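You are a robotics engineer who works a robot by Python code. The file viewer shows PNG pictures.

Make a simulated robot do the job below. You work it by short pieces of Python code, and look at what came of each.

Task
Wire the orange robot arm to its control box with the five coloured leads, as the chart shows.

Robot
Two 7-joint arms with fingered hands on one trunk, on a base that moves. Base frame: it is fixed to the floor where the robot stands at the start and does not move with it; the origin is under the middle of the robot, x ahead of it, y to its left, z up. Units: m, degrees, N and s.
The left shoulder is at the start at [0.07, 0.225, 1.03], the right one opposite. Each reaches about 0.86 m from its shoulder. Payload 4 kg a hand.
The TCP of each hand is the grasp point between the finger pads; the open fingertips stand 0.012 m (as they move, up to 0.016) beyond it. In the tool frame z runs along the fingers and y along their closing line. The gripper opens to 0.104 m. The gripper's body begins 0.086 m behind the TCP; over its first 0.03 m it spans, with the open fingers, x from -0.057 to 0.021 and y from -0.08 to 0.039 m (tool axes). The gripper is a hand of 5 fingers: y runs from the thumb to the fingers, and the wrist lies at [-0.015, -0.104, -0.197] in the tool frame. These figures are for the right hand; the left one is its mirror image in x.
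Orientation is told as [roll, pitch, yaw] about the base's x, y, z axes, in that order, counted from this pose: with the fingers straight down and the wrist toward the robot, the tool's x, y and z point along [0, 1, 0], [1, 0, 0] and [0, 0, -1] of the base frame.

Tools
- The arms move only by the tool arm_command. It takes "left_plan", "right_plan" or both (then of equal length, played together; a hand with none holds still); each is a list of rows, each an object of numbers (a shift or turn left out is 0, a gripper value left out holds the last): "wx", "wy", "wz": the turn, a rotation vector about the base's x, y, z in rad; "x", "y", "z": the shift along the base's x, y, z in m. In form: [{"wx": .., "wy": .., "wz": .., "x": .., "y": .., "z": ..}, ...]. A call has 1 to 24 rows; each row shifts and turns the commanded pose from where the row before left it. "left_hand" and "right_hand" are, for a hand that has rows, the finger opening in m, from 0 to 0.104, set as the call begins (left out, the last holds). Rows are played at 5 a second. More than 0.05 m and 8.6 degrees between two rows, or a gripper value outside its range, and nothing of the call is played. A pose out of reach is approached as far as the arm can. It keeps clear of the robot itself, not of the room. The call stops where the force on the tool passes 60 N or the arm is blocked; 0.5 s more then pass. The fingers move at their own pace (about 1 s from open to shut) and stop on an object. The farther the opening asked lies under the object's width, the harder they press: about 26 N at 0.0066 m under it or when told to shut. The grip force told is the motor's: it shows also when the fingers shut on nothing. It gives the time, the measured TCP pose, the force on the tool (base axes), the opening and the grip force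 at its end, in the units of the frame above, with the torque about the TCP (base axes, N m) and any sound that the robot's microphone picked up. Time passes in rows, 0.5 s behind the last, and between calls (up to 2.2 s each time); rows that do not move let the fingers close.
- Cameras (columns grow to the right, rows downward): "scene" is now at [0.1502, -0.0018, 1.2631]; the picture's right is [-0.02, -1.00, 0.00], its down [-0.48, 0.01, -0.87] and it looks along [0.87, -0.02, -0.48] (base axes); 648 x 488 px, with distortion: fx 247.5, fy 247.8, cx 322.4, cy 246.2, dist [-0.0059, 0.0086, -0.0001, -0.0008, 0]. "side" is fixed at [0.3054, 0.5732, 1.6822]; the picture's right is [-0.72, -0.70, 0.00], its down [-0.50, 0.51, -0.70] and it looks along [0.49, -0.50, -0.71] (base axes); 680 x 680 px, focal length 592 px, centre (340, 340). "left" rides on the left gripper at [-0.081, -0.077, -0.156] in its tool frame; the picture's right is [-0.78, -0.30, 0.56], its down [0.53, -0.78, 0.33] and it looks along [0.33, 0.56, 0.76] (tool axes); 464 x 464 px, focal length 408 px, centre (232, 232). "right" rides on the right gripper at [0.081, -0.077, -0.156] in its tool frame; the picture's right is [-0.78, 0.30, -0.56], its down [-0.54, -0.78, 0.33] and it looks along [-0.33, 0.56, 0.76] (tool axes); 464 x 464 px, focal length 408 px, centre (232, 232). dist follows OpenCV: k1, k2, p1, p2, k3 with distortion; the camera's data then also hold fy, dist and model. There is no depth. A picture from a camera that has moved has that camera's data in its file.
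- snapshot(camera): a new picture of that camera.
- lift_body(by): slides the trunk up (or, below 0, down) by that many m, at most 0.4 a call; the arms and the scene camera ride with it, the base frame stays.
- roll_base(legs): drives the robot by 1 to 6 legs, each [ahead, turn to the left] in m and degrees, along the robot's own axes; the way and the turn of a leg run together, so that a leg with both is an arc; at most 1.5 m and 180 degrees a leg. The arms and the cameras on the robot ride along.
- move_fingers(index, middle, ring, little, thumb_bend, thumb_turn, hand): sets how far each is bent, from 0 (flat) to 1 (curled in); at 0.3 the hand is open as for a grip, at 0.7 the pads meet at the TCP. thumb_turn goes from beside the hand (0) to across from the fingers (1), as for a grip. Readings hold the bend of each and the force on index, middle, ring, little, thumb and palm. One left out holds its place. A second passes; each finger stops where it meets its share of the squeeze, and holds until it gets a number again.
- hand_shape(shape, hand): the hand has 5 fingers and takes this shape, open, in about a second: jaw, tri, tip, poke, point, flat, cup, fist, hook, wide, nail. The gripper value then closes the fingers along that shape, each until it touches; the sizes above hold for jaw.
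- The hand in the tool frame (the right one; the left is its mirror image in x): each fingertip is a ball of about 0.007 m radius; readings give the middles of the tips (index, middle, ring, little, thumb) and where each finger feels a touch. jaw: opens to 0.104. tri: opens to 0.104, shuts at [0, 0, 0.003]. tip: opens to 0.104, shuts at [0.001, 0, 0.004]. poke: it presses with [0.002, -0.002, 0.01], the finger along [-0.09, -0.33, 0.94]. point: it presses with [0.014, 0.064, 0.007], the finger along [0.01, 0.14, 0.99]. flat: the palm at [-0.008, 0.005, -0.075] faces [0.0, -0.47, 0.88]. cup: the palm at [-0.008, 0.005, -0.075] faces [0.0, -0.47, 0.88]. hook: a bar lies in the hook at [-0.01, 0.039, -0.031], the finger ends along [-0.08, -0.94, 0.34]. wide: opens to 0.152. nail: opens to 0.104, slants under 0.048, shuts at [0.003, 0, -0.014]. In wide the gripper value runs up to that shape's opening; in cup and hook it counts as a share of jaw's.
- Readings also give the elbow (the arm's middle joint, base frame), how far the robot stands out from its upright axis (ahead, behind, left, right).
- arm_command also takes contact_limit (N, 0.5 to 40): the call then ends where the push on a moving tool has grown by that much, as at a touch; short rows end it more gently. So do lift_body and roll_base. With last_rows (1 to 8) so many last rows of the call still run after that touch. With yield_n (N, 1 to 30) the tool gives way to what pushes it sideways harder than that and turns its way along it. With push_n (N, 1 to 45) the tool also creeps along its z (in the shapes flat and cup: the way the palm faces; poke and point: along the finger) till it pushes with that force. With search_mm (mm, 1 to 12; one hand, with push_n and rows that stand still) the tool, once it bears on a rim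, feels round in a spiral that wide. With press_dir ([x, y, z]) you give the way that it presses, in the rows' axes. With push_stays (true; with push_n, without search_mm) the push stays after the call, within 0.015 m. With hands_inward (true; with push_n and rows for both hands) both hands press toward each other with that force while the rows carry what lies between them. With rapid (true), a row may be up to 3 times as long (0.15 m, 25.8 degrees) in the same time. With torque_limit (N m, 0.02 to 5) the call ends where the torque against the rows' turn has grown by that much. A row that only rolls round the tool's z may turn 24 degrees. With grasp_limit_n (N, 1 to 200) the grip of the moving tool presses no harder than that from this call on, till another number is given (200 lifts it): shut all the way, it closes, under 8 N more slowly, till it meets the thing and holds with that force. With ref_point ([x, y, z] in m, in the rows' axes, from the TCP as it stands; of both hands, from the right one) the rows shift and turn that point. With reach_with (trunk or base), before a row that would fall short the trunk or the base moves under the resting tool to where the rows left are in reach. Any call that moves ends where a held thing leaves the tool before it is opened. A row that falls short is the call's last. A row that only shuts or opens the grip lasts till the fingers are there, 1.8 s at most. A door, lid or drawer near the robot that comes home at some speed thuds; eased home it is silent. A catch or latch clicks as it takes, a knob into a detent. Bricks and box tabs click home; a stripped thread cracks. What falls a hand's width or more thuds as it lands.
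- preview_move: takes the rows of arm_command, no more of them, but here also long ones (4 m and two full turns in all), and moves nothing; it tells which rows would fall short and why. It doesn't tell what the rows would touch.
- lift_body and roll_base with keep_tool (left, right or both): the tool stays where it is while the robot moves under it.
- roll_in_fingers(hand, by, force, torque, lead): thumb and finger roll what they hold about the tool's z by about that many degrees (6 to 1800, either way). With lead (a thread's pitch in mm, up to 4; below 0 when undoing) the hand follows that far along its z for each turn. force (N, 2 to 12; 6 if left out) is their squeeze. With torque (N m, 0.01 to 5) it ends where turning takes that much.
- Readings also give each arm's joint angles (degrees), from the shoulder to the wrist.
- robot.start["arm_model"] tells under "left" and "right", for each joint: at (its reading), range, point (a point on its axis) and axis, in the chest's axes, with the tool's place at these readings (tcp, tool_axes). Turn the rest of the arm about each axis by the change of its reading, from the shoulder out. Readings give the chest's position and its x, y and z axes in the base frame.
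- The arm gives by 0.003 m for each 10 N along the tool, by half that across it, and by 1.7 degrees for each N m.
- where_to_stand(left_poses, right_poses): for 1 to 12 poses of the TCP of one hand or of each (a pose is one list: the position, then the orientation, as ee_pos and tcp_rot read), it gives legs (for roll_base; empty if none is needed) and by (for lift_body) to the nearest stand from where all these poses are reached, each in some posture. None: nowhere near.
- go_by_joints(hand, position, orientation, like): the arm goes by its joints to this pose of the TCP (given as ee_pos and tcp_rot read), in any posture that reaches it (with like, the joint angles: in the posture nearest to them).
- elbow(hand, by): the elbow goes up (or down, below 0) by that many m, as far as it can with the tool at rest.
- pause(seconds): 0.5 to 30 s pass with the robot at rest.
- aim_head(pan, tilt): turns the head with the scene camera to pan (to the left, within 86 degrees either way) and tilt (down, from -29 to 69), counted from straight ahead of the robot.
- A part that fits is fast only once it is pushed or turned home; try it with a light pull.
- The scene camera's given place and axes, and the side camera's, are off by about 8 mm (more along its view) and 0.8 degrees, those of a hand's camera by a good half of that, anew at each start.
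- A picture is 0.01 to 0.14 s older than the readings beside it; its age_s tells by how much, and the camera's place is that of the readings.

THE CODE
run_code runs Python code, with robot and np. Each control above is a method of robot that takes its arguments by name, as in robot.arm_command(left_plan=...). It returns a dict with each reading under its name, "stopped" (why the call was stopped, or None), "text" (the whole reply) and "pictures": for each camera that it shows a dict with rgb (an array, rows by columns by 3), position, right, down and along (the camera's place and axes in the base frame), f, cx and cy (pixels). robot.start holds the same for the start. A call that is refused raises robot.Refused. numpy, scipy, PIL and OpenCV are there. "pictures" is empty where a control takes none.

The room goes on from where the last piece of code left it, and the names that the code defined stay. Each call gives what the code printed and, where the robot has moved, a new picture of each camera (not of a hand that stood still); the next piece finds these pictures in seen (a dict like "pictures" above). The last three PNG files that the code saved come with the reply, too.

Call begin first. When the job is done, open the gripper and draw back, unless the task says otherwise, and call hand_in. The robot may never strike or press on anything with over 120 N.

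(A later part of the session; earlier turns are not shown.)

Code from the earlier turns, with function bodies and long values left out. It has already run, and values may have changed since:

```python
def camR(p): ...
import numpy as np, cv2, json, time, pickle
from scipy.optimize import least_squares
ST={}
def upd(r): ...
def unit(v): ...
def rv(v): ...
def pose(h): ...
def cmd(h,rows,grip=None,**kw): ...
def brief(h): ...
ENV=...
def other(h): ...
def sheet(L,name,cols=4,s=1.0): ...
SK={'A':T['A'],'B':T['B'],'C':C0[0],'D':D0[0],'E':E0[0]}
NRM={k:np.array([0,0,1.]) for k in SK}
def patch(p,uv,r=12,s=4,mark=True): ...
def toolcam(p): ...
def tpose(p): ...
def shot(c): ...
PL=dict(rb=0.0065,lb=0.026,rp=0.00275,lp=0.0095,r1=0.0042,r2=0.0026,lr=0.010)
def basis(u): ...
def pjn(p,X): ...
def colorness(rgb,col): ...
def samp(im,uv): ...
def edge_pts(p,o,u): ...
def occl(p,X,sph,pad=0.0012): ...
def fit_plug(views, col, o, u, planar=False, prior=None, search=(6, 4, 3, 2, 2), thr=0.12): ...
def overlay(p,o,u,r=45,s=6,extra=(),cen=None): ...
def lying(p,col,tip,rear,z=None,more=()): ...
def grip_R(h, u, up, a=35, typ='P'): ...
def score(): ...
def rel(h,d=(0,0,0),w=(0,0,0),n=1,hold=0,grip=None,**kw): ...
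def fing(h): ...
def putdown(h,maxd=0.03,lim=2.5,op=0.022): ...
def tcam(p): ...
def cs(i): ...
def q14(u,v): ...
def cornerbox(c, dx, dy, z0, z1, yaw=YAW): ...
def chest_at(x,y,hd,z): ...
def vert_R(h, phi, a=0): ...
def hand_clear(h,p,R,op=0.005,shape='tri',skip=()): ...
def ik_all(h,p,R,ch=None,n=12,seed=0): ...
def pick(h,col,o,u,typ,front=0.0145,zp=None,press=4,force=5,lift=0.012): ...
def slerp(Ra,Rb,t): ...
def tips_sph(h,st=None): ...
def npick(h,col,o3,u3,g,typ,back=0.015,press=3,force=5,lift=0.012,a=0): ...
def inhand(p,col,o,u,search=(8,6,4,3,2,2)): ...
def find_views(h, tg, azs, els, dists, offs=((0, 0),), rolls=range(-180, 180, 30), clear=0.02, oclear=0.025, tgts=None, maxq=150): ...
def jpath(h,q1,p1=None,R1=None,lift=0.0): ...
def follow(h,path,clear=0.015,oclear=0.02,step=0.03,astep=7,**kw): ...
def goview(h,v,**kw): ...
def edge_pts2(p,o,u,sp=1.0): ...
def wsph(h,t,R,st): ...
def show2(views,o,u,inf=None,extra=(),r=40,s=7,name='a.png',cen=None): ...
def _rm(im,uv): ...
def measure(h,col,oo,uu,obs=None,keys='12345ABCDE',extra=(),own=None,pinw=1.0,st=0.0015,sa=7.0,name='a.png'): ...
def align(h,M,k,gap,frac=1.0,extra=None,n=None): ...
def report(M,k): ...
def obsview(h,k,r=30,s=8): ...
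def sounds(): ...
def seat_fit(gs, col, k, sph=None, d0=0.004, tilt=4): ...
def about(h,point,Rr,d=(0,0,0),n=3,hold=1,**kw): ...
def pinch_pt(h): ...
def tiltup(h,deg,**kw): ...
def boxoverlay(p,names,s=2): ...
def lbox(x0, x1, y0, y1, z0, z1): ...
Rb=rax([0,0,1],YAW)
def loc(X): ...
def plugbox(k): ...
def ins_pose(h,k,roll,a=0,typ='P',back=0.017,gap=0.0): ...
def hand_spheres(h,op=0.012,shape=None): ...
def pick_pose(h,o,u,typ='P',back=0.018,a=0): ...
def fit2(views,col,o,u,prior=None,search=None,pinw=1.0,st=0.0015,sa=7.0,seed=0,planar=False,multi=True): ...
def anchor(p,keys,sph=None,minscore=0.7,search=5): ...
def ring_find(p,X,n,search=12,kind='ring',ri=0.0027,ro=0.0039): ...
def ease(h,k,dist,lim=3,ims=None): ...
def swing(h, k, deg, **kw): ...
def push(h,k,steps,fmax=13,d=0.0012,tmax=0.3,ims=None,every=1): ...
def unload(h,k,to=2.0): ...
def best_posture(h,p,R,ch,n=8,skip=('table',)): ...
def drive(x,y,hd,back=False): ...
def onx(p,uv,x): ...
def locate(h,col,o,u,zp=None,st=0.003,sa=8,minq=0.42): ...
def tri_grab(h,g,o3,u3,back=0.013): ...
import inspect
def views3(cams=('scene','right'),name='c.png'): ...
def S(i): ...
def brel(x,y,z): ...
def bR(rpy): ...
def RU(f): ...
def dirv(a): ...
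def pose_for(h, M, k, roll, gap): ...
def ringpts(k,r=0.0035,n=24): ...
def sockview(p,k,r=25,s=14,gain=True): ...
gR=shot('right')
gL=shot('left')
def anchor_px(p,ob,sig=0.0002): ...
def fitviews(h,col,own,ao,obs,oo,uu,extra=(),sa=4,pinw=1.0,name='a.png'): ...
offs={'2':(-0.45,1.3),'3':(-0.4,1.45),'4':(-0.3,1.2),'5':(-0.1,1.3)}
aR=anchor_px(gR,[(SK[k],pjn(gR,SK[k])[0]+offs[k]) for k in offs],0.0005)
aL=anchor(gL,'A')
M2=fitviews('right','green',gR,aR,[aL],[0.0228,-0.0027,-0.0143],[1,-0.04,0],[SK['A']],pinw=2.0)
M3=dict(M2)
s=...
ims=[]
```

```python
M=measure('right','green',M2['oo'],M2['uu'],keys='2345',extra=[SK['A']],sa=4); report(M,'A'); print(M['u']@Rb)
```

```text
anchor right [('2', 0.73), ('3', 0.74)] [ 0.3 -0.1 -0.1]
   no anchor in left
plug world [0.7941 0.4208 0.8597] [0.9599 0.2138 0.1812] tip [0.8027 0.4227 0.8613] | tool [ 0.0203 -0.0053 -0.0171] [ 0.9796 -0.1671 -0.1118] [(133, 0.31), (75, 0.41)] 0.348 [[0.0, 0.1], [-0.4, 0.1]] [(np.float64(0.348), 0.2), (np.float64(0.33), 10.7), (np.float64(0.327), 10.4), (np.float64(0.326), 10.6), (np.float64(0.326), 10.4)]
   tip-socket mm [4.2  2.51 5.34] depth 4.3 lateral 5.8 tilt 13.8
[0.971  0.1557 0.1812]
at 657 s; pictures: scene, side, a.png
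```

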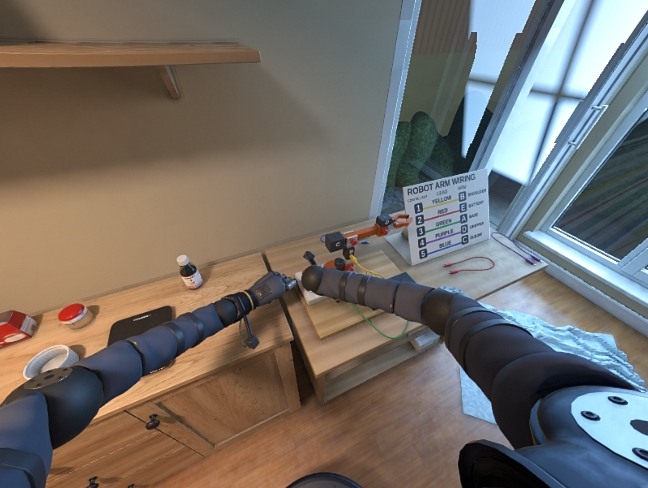

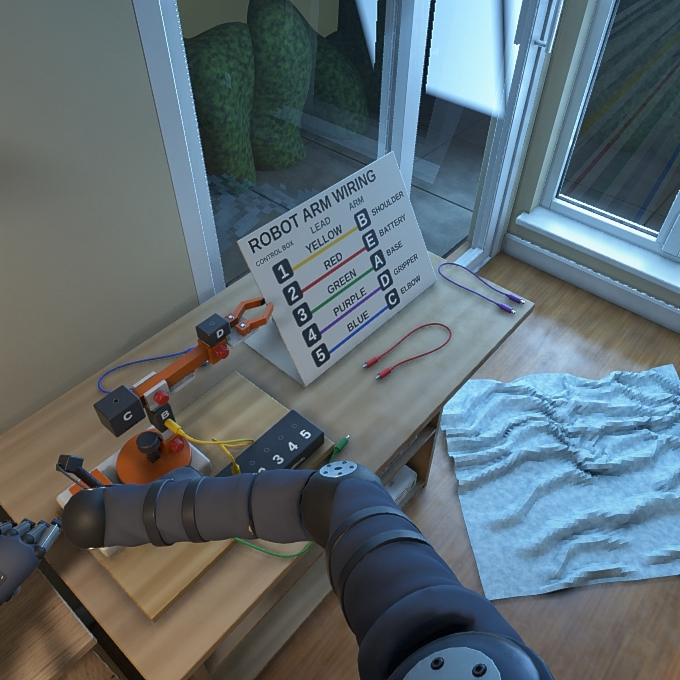

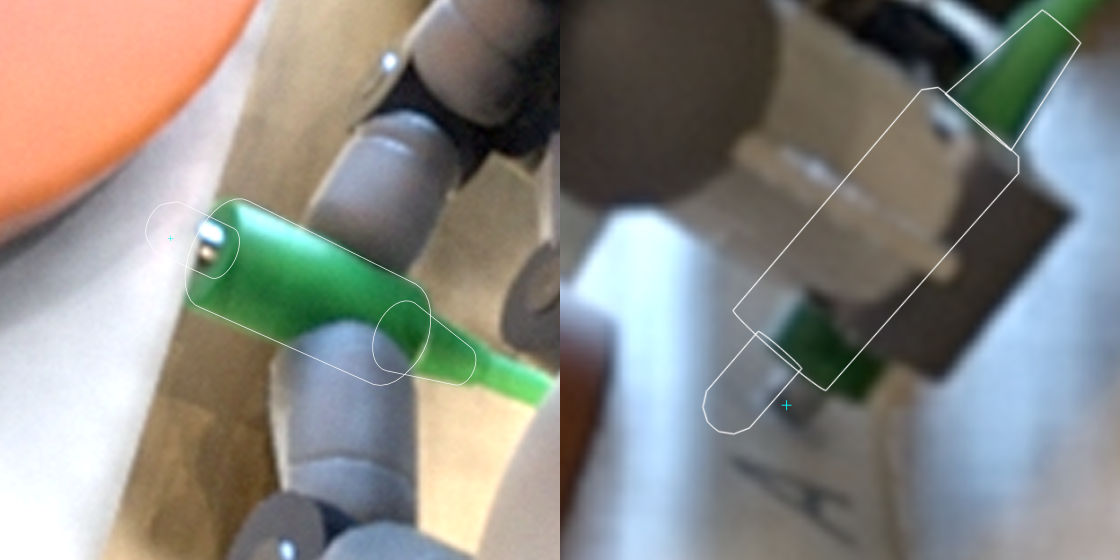

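```python
show2(M['views'],SK['A']+NRM['A']*0.004,-NRM['A'],name='b.png')
ims=[]
push('right','A',3,fmax=18.5,ims=ims); sheet(ims,'a.png',5)
```

```text
push 0 pos -23.7 Fax 17.3 lat [-0.   0.1  1. ] T [-0.02 -0.01  0.  ] [21.3, 0.0, 0.1, 0.0, 22.7, 0.0] 0.0047 []
  push 1 pos -21.6 Fax 17.0 lat [-0.   0.3  1.2] T [-0.01 -0.01 -0.05] [21.0, 0.0, 0.0, 0.0, 23.4, 0.0] 0.0048 []
  push 2 pos -20.2 Fax 17.4 lat [ 0.1 -1.   0.9] T [-0.   -0.   -0.05] [21.8, 0.0, 0.1, 0.0, 23.3, 0.0] 0.0048 []
at 660 s; pictures: scene, side, b.png, a.png
```

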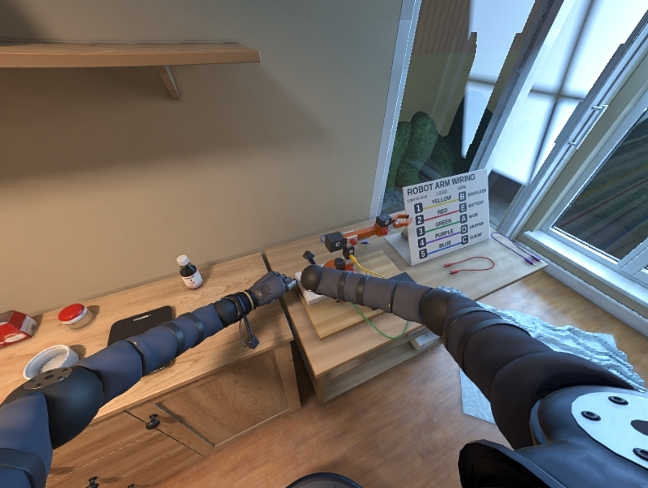

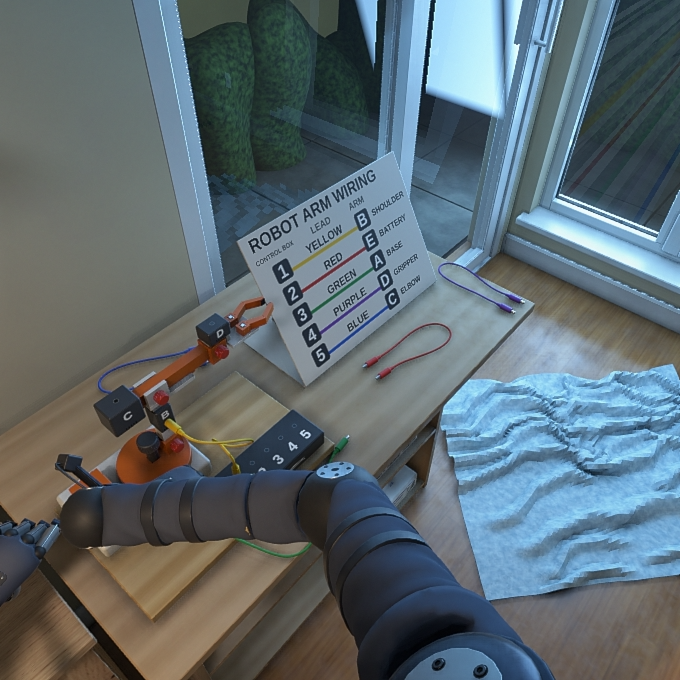

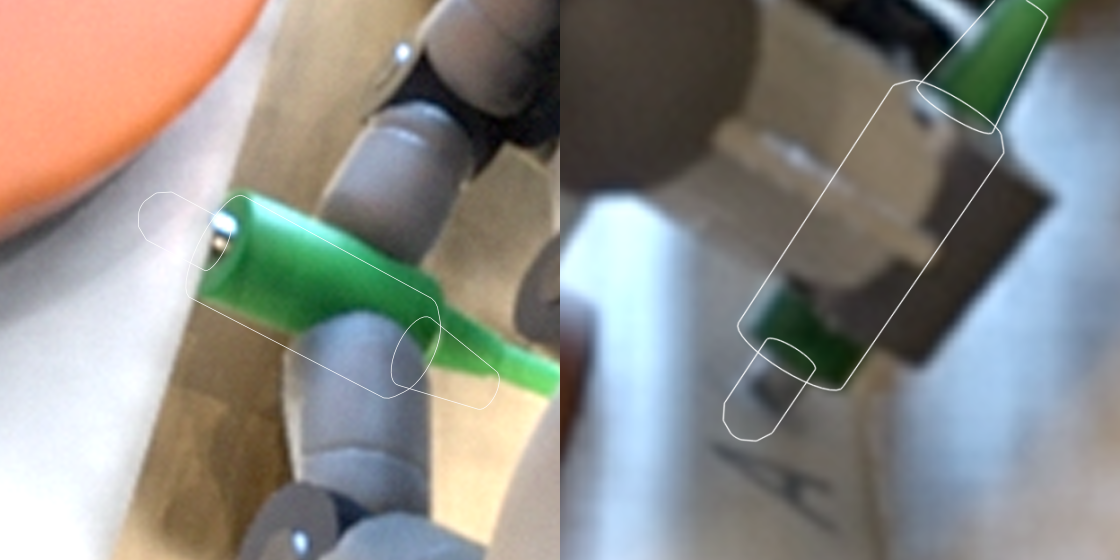

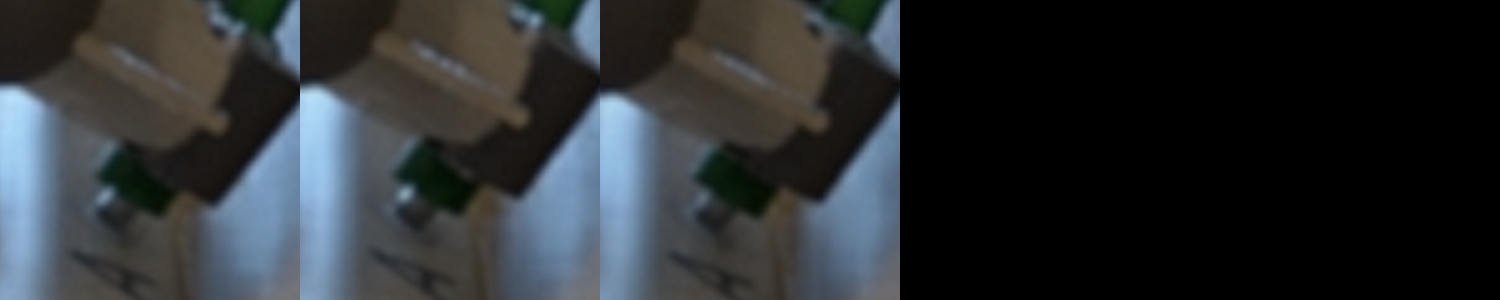

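```python
unload('right','A',4)
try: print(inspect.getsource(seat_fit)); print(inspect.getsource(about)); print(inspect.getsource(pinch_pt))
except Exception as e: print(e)
upd(robot.pause(seconds=0.5)); gR=shot('right'); gL=shot('left'); t,R=tpose(gR); sp=wsph('right',t,R,gR['st'])
aR=anchor(gR,'2345',sp,0.6); 
print(seat_fit([aR,gL],'green','A',sp,0.004))
```

```text
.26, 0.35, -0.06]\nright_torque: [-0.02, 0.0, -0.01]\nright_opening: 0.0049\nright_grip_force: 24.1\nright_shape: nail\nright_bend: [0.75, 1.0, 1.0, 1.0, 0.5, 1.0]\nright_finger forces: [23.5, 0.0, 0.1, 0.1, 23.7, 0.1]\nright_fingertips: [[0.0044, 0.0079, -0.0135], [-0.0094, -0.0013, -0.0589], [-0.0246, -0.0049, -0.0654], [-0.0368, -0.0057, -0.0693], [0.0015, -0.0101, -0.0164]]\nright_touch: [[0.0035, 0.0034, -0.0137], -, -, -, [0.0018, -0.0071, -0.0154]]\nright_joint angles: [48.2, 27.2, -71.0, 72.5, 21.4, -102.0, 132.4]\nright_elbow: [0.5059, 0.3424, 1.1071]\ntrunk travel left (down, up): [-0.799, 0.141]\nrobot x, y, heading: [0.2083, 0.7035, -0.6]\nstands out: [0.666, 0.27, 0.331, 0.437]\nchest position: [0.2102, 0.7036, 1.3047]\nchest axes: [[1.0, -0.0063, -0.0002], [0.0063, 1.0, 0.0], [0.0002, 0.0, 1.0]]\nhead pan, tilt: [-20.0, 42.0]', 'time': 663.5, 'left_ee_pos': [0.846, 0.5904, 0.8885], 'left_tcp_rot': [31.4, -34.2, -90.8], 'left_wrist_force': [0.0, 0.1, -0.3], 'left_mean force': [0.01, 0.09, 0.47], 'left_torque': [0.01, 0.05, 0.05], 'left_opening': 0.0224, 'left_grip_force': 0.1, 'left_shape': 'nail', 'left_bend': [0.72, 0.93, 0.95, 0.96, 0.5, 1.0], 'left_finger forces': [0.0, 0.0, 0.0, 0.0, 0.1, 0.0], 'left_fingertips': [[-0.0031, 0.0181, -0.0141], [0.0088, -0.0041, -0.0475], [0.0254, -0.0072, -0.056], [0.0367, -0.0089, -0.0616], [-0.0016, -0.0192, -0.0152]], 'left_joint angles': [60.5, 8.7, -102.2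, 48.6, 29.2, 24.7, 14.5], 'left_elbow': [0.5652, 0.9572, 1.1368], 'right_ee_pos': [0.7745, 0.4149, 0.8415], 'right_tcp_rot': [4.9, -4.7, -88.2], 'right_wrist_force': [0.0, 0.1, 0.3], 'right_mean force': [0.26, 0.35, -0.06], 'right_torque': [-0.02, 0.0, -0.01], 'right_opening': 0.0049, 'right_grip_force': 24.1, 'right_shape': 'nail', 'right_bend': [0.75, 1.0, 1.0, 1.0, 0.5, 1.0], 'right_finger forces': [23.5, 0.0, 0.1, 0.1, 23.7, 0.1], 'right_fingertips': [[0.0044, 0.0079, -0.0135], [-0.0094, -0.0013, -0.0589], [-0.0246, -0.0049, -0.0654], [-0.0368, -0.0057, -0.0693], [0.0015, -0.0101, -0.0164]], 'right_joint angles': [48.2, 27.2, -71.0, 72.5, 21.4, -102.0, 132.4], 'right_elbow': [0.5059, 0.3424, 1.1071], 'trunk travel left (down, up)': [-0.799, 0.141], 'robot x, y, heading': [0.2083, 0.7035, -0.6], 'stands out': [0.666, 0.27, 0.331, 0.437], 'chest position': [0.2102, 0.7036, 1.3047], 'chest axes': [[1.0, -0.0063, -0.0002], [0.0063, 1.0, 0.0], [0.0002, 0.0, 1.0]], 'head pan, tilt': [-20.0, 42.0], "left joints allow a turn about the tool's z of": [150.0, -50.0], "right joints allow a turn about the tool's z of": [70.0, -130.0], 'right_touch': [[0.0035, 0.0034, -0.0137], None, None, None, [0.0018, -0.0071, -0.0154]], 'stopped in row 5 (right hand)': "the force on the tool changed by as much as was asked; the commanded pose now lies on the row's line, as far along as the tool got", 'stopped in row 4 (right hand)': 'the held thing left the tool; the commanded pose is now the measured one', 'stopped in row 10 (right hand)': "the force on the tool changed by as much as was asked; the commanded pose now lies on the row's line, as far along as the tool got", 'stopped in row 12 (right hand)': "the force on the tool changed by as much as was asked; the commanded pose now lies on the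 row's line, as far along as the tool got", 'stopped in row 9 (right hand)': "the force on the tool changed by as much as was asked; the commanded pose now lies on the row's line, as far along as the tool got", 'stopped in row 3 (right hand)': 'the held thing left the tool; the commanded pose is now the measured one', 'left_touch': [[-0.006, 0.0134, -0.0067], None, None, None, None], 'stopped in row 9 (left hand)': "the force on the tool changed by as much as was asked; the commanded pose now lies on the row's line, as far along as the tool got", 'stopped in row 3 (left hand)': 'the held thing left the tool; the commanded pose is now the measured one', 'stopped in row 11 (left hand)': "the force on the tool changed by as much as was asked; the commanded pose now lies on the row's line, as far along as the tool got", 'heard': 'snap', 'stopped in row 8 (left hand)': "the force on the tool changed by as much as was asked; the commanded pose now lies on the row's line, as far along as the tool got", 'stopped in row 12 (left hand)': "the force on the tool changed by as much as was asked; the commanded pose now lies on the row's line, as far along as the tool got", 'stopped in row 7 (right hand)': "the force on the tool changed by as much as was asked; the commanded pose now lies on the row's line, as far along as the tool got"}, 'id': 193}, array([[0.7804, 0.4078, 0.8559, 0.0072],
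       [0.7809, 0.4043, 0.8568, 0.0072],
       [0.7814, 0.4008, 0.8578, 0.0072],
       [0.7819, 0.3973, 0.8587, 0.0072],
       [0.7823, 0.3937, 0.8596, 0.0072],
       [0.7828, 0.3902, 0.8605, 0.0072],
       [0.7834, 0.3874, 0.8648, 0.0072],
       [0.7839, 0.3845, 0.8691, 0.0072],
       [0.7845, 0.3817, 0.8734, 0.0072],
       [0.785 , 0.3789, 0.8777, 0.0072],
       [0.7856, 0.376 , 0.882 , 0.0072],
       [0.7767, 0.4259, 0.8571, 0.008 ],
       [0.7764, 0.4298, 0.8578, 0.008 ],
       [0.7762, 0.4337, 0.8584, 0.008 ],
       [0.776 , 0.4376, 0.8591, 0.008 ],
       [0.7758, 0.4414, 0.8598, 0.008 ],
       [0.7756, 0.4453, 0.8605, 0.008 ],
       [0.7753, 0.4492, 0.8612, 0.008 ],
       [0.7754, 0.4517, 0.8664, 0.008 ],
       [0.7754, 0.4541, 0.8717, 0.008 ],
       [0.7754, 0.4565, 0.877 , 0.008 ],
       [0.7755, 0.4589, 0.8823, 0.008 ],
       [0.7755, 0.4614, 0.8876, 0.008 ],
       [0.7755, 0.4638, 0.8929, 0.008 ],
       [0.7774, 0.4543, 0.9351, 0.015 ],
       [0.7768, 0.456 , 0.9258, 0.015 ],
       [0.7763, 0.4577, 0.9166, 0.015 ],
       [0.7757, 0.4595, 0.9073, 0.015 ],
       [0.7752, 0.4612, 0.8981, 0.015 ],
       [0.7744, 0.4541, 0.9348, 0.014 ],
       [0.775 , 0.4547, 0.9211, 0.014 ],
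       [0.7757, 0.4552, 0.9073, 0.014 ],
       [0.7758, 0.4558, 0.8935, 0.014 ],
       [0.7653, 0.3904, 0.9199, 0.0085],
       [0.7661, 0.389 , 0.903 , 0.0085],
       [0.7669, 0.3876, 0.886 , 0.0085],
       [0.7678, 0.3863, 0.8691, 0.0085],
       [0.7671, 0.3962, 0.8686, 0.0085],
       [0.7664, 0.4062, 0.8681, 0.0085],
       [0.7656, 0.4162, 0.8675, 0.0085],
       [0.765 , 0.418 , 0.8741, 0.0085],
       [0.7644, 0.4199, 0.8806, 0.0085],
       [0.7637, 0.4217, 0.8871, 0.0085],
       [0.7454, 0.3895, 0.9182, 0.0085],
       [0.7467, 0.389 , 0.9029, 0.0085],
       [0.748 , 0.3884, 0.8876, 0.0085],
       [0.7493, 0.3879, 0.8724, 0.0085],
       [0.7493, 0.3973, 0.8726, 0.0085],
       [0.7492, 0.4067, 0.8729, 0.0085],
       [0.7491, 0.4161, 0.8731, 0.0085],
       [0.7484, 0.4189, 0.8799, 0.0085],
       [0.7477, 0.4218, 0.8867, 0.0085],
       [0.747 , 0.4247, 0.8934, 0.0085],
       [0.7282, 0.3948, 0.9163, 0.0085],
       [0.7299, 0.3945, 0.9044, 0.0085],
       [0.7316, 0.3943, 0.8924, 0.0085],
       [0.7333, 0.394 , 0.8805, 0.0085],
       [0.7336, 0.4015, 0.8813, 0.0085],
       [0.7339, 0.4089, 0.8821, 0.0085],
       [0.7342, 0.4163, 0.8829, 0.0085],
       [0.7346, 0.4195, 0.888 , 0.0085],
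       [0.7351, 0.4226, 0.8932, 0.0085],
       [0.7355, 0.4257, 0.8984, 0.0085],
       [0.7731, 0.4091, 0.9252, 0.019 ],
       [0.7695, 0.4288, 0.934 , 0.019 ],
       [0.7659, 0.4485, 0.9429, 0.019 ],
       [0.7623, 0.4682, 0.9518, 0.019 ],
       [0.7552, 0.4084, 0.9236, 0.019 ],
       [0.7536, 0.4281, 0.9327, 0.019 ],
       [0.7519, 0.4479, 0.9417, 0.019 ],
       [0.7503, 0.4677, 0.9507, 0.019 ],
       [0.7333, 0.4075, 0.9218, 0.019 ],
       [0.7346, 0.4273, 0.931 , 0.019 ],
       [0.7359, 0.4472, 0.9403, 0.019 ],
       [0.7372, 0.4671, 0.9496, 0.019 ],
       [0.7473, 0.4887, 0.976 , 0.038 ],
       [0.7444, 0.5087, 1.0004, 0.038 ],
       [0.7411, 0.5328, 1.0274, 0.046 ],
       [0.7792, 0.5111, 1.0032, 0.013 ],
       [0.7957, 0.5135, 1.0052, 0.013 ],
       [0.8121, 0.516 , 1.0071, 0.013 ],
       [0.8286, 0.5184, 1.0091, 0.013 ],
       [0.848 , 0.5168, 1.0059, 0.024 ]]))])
at 664 s; pictures: scene, right, side
```

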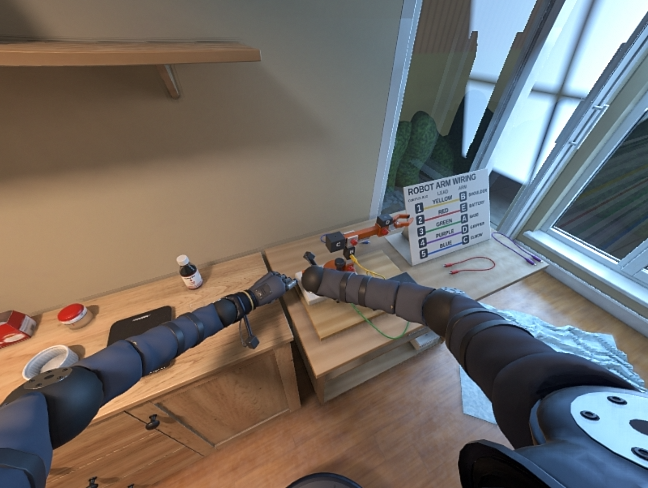

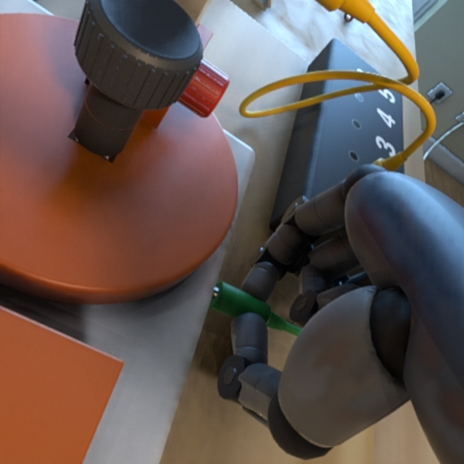

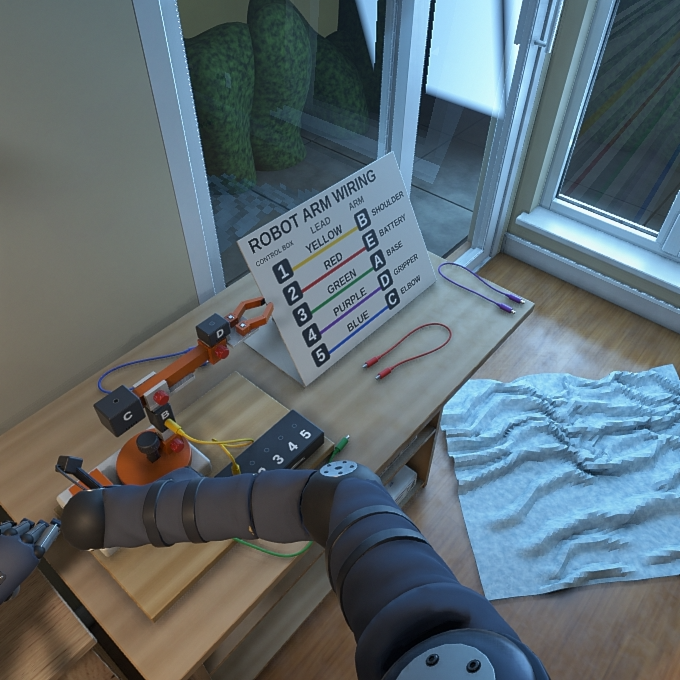

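```python
res=seat_fit([aR,gL],'green','A',sp,0.004); o_,u_=res[0],res[1]
print((o_-SK['A'])@Rb*1000,u_@Rb)
print((pinch_pt('right')-SK['A'])@Rb*1000)
show2(res[-1],o_,u_,name='a.png'); show2(res[-1],SK['A']+NRM['A']*0.004,-NRM['A'],name='b.png')
```

```text
[-4.6952 -0.4543  0.0046] [0.9981 0.0575 0.0226]
[-22.5755  -1.5218   0.5228]
at 664 s; pictures: a.png, b.png
```

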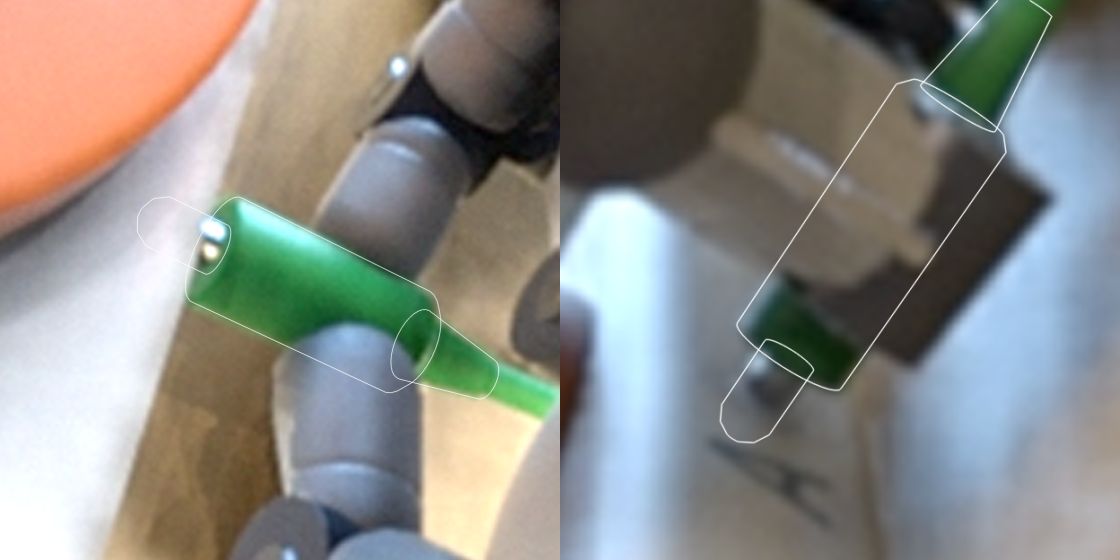

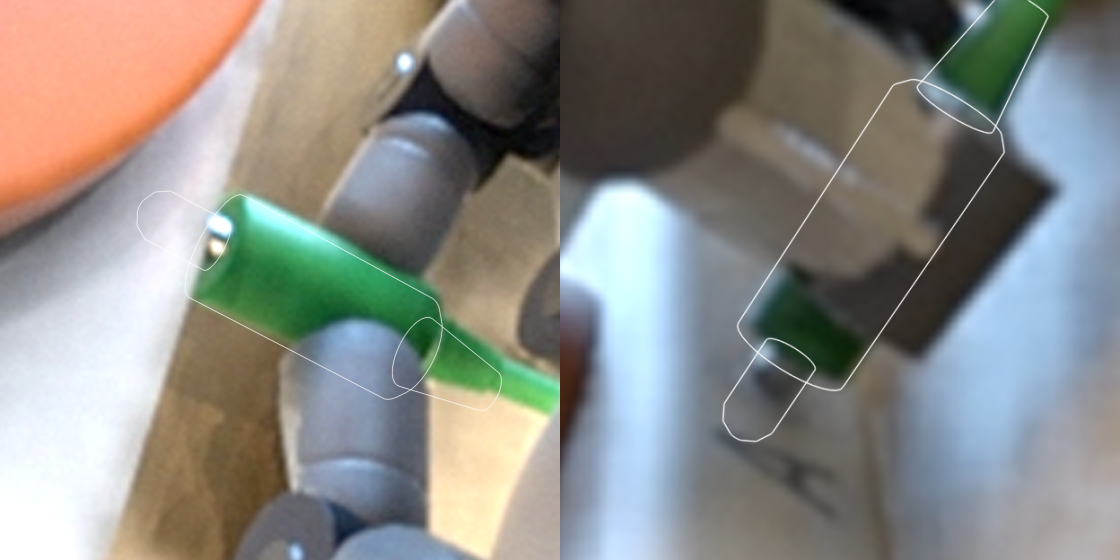

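```python
def straighten(h,k,u,gain=1.2):
    ax=-NRM[k]; w=np.cross(u,ax)*gain; about(h,SK[k],rv(w),hold=3); print('  straightened',np.degrees(w).round(1),'F',ST[h+'_mean force'],ST[h+'_finger forces'])
def seatm(h,col,k,d0=0.004,keys='2345',name='a.png',cams=None):
    upd(robot.pause(seconds=0.5)); gs=[shot(c) for c in (cams or (h,other(h)))]; t,R=pose(h); sp=wsph(h,t,R,ST)
    gs=[anchor(g,[x for x in keys if x!=k],sp,0.6) if keys else g for g in gs]
    o_,u_,inf,vw=seat_fit(gs,col,k,sp,d0); print('  out %.1f mm'%((o_-SK[k])@NRM[k]*1000),'u',(u_@Rb).round(3),inf['rms'],'pinch',((pinch_pt(h)-SK[k])@Rb*1000).round(1))
    show2(vw,o_,u_,name=name); return o_,u_
straighten('right','A',u_,1.4)
o_,u_=seatm('right','green','A',0.0045,name='b.png')
ims=[]
push('right','A',11,fmax=16,ims=ims); sheet(ims,'a.png',6)
```

```text
straightened [-0.1  1.8 -4.6] F [-0.64, 1.04, -0.16] [23.2, 0.0, 0.0, 0.1, 23.6, 0.0]
   anchor right [('2', 0.79), ('3', 0.7)] [ 0.2 -0.  -0.3]
   no anchor in left
  out 5.1 mm u [ 1.    -0.018 -0.007] 0.304 pinch [-23.2  -0.1   1.8]
  push 0 pos -25.3 Fax 2.9 lat [-0.   0.4 -0.4] T [ 0.   -0.01 -0.02] [24.0, 0.0, 0.1, 0.0, 23.6, 0.0] 0.0049 []
  push 1 pos -24.6 Fax 5.3 lat [-0.   0.3 -0.7] T [0.05 0.02 0.02] [23.7, 0.0, 0.0, 0.1, 23.4, 0.1] 0.0049 []
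  push 2 pos -24.5 Fax 5.7 lat [ 0.  -0.1  0.3] T [ 0.   -0.02 -0.03] [23.6, 0.0, 0.0, 0.0, 23.6, 0.0] 0.0049 []
  push 3 pos -23.9 Fax 8.0 lat [ 0.  -0.3  0.2] T [-0.01 -0.03 -0.01] [23.8, 0.0, 0.1, 0.0, 23.0, 0.0] 0.0049 []
  push 4 pos -21.8 Fax 10.5 lat [ 0.  -0.5  0.2] T [-0.03  0.   -0.02] [23.5, 0.0, 0.1, 0.0, 23.2, 0.0] 0.005 []
  push 5 pos -21.1 Fax 8.3 lat [-0.   0.2  0.3] T [-0.01  0.02 -0.02] [23.9, 0.0, 0.0, 0.1, 23.5, 0.0] 0.005 []
  push 6 pos -20.6 Fax 8.2 lat [ 0.  -0.1  0.2] T [-0.06  0.01 -0.01] [23.8, 0.0, 0.0, 0.0, 23.5, 0.0] 0.005 []
  push 7 pos -19.4 Fax 8.8 lat [-0.   0.3 -0.3] T [ 0.05  0.04 -0.  ] [23.5, 0.1, 0.0, 0.0, 23.7, 0.0] 0.005 []
  push 8 pos -19.2 Fax 11.0 lat [ 0.  -0.1  0.9] T [-0.02  0.   -0.05] [23.7, 0.1, 0.0, 0.0, 23.1, 0.1] 0.005 []
  push 9 pos -19.1 Fax 12.8 lat [-0.   0.1 -0.3] T [-0.01 -0.   -0.06] [22.9, 0.0, 0.1, 0.0, 22.8, 0.0] 0.005 []
  push 10 pos -18.7 Fax 14.7 lat [-0.1  1.1  0.4] T [ 0.04 -0.01 -0.03] [22.4, 0.0, 0.0, 0.1, 22.7, 0.0] 0.005 []
at 676 s; pictures: scene, right, side, b.png, a.png
```

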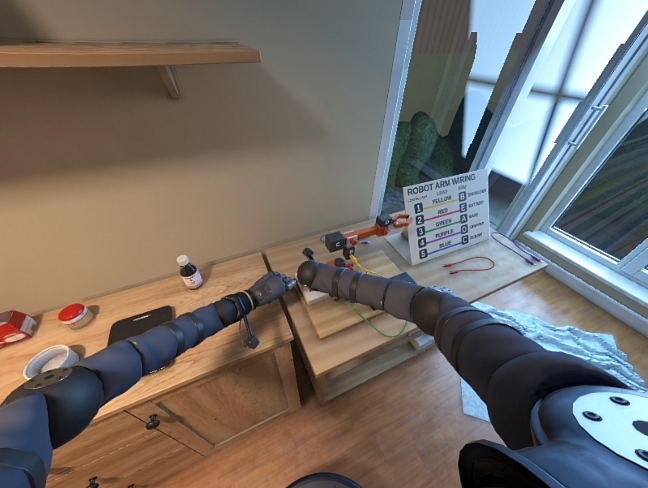

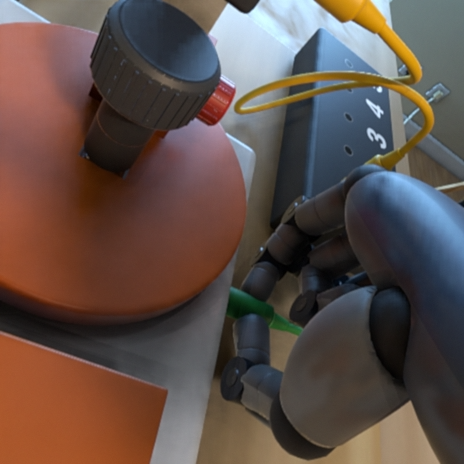

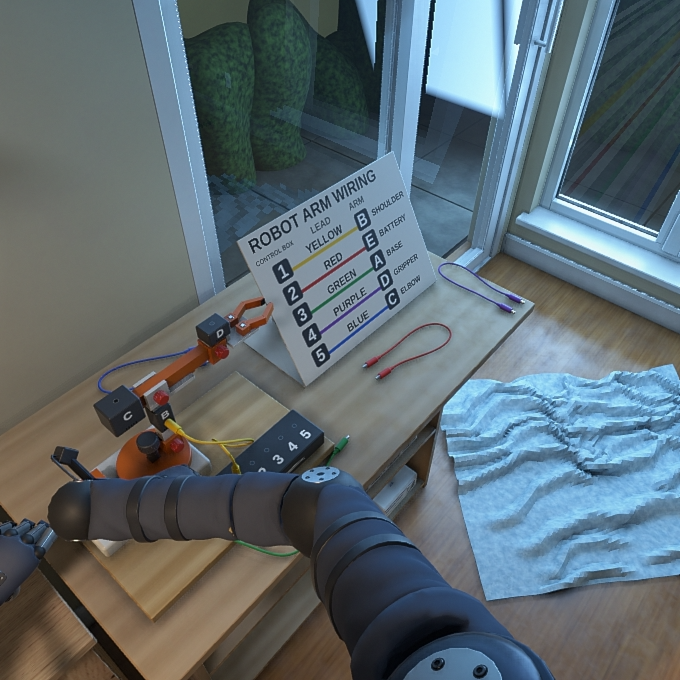

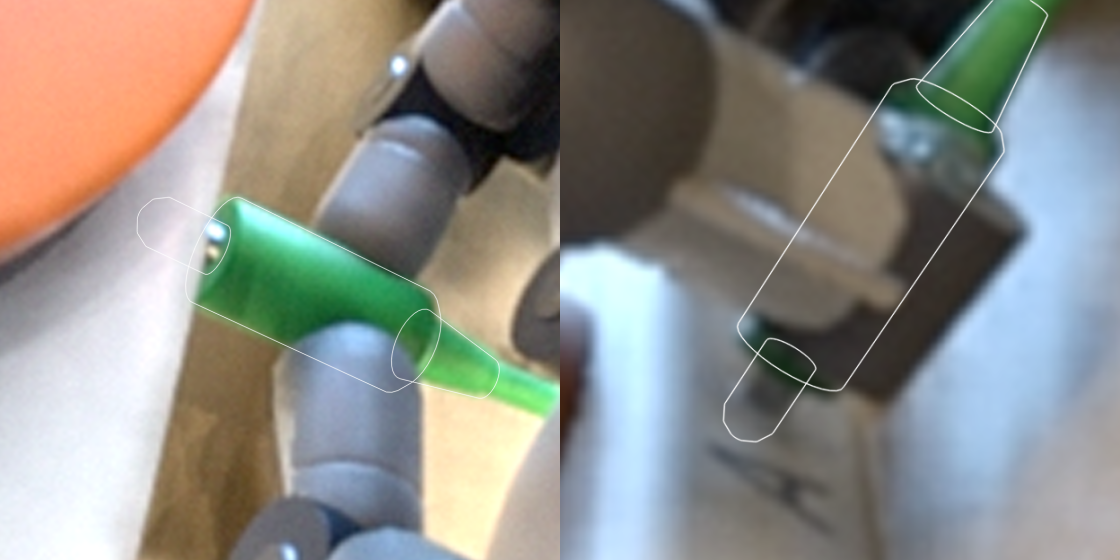

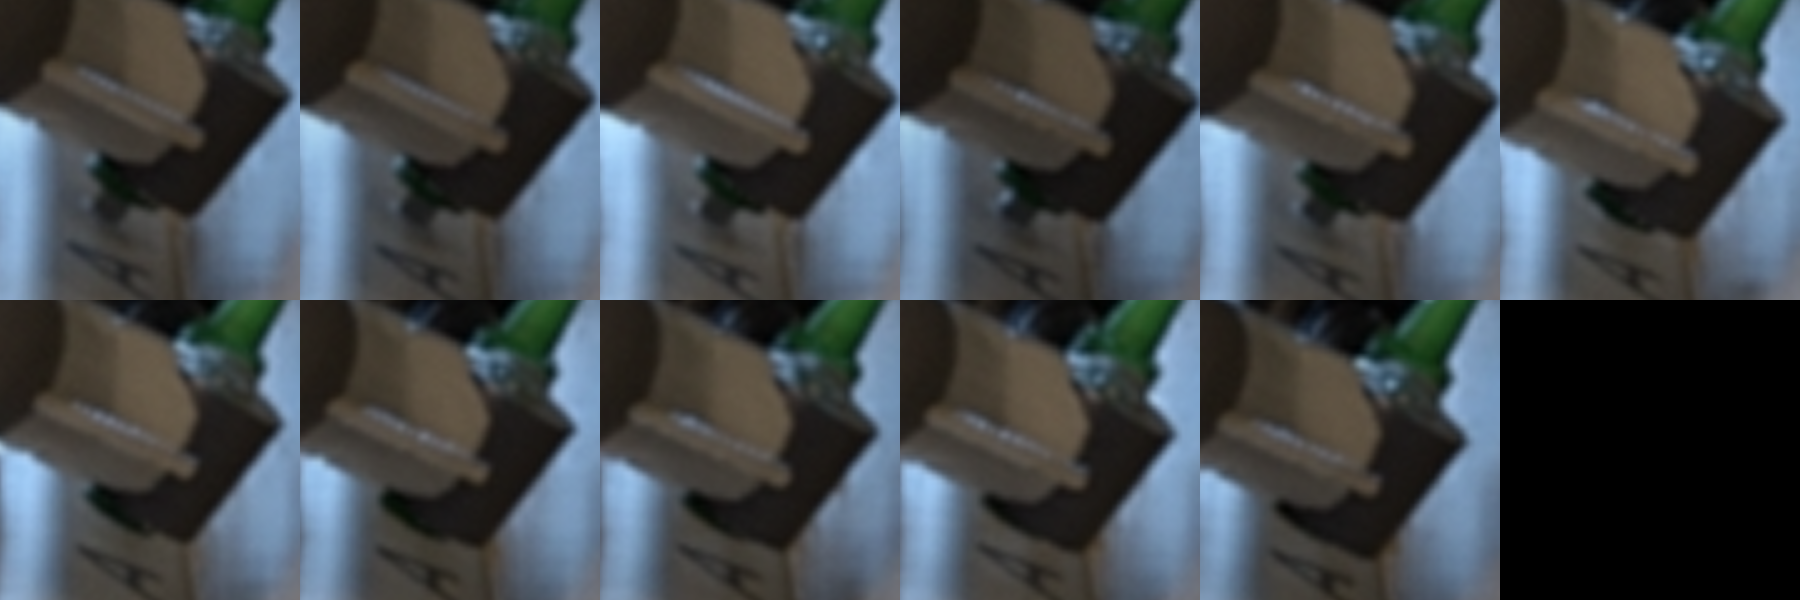

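```python
unload('right','A',2)
cmd('right',[{}]*5,0.021); fing('right')
t,R=pose('right'); rel('right',-R[:,2]*0.035+[-0.004,0,0],n=5,hold=1); brief('right')
rel('right',[-0.02,0,0.03],n=3,hold=1)
o_,u_=seatm('right','green','A',0.0005,name='b.png')
gL=shot('left'); sheet(sockview(gL,'A',35,10)[:1],'a.png',1)
```

```text
unloaded [0.32, -0.42, -0.13]
  right open 0.0223 gf 0.0 ff [0.0, 0.0, 0.1, 0.1, 0.0, 0.0] F [0.33, -0.18, -0.06] tips [0.0023, 0.0174, -0.0141] [0.0021, -0.0175, -0.0147] []
right pos [0.7724, 0.4198, 0.8784] rot [3.5, -4.9, -92.8] F [0.4, -0.4, 0.3] open 0.0223 gf 0.0 q [50.7, 26.8, -68.9, 74.6, 24.3, -109.7, 133.4] stop None
   anchor right [('2', 0.75), ('3', 0.77)] [ 0.4  0.2 -0.4]
   no anchor in left
  out 0.0 mm u [ 1.    -0.023  0.   ] 0.376 pinch [-44.7   3.9  66. ]
at 684 s; pictures: scene, right, side, b.png, a.png
```

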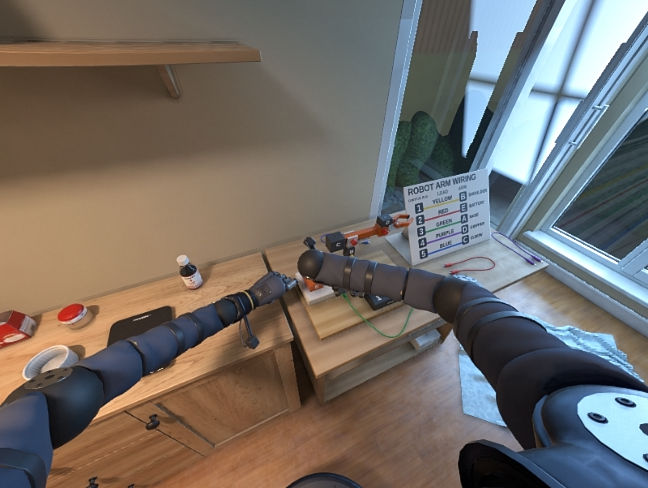

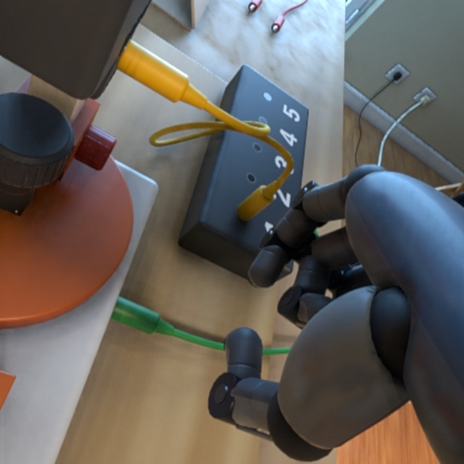

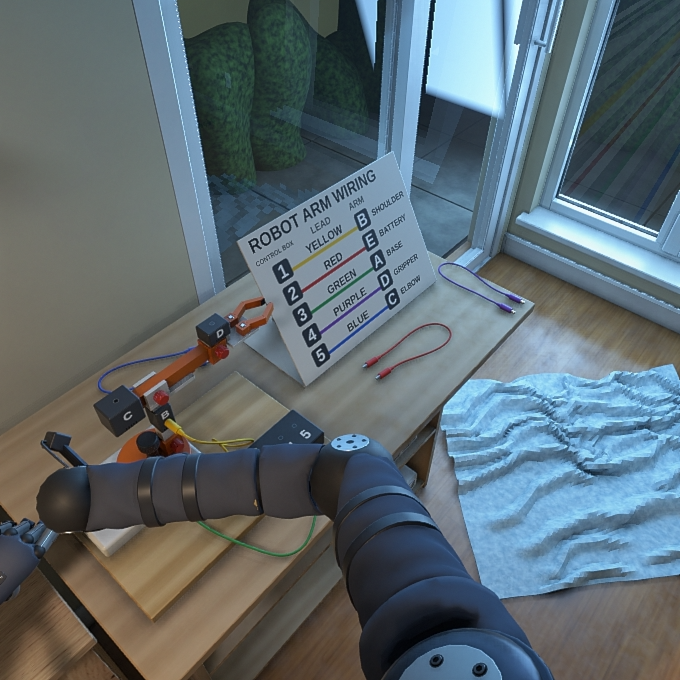

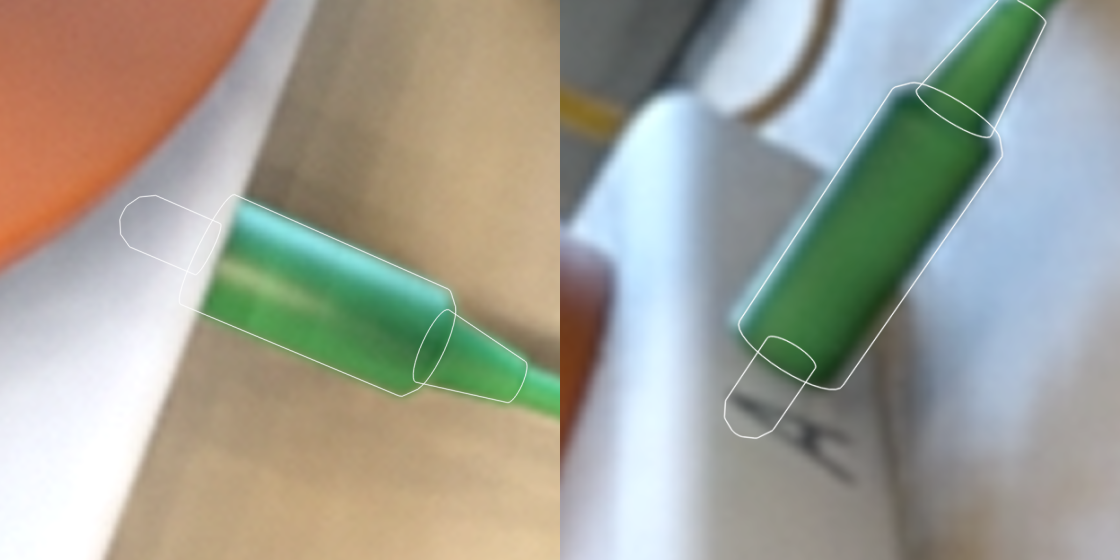

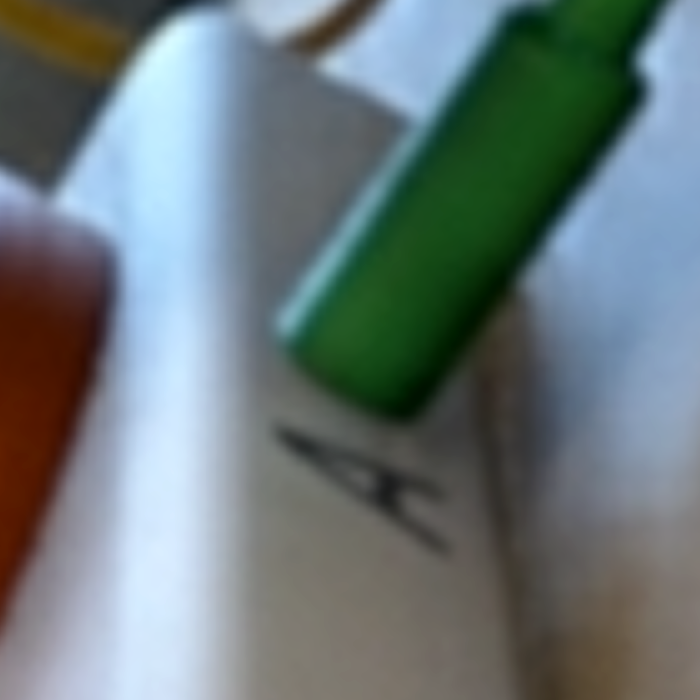

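```python
ENV['pA']=plugbox('A')
p0,R0_=pose('left'); follow('left',[(p0+[-0.04,0.10,0.08],R0_),(np.array([0.72,0.85,1.10]),slerp(R0_,bR([0,-15,-30]),0.7))])
p0,R0_=pose('right'); follow('right',[(p0+[-0.05,0.01,0.03],R0_),(np.array([0.66,0.42,1.02]),slerp(R0_,bR([0,-20,0]),0.4)),(brel(0.42,-0.42,1.22),bR([0,-20,0]))],clear=0.008)
views3(('scene','side'),'a.png')
```

```text
left pos [0.7204, 0.8506, 1.0992] rot [6.3, -23.7, -46.5] F [-0.2, -0.3, -0.6] open 0.0224 gf 0.1 q [70.1, 68.2, -80.9, 126.7, 46.9, -31.0, 30.1] stop None
Traceback (most recent call last):
  File "code128", line 4, in <module>
    p0,R0_=pose('right'); follow('right',[(p0+[-0.05,0.01,0.03],R0_),(np.array([0.66,0.42,1.02]),slerp(R0_,bR([0,-20,0]),0.4)),(brel(0.42,-0.42,1.22),bR([0,-20,0]))],clear=0.008)
                          ~~~~~~^^^^^^^^^^^^^^^^^^^^^^^^^^^^^^^^^^^^^^^^^^^^^^^^^^^^^^^^^^^^^^^^^^^^^^^^^^^^^^^^^^^^^^^^^^^^^^^^^^^^^^^^^^^^^^^^^^^^^^^^^^^^^^^^^^^^^^^^^^^^^^^^^^
  File "code47", line 11, in follow
    if c['ik']>0.004 or c['env']<clear or c['other']<oclear: raise RuntimeError('path check failed %s %s'%(h,c))
                                                             ^^^^^^^^^^^^^^^^^^^^^^^^^^^^^^^^^^^^^^^^^^^^^^^^^^^
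RuntimeError: path check failed right {'ik': np.float64(0.0211), 'env': 0.072, 'what': 'p1:8', 'other': 0.213, 'q': array([116., 111., -95., 134.,  73., -59.,  27.])}
at 687 s; pictures: scene, left, side
```

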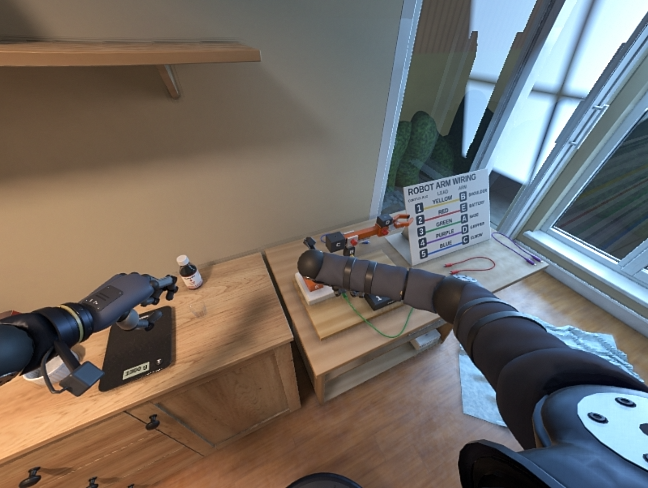

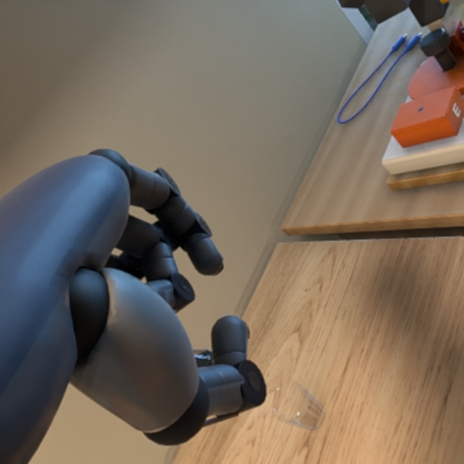

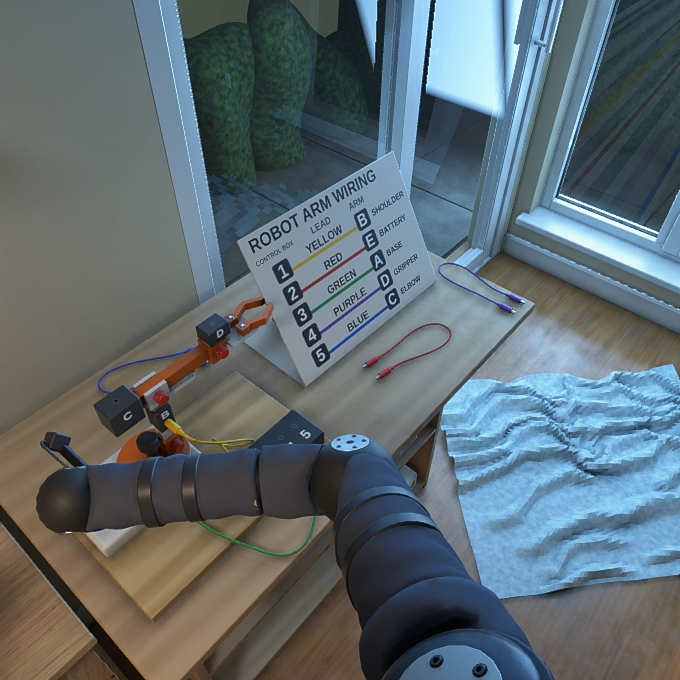

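```python
p0,R0_=pose('right'); follow('right',[(p0+[-0.05,0.01,0.03],R0_),(np.array([0.70,0.36,1.05]),slerp(R0_,bR([0,-20,0]),0.45)),(np.array([0.70,0.25,1.20]),bR([0,-20,-10]))],clear=0.008)
gs=views3(('scene','side'),'a.png')
gl=shot('left'); sheet([patch(gl,(380,80),70,6)],'b.png',1)
```

```text
right pos [0.6981, 0.2494, 1.1995] rot [-0.2, -19.6, -10.8] F [-0.1, 0.0, -1.2] open 0.0223 gf 0.0 q [92.4, 98.1, -82.7, 124.0, 57.1, -54.2, 46.7] stop None
shots [210, 211]
at 691 s; pictures: scene, right, side, a.png, b.png
```

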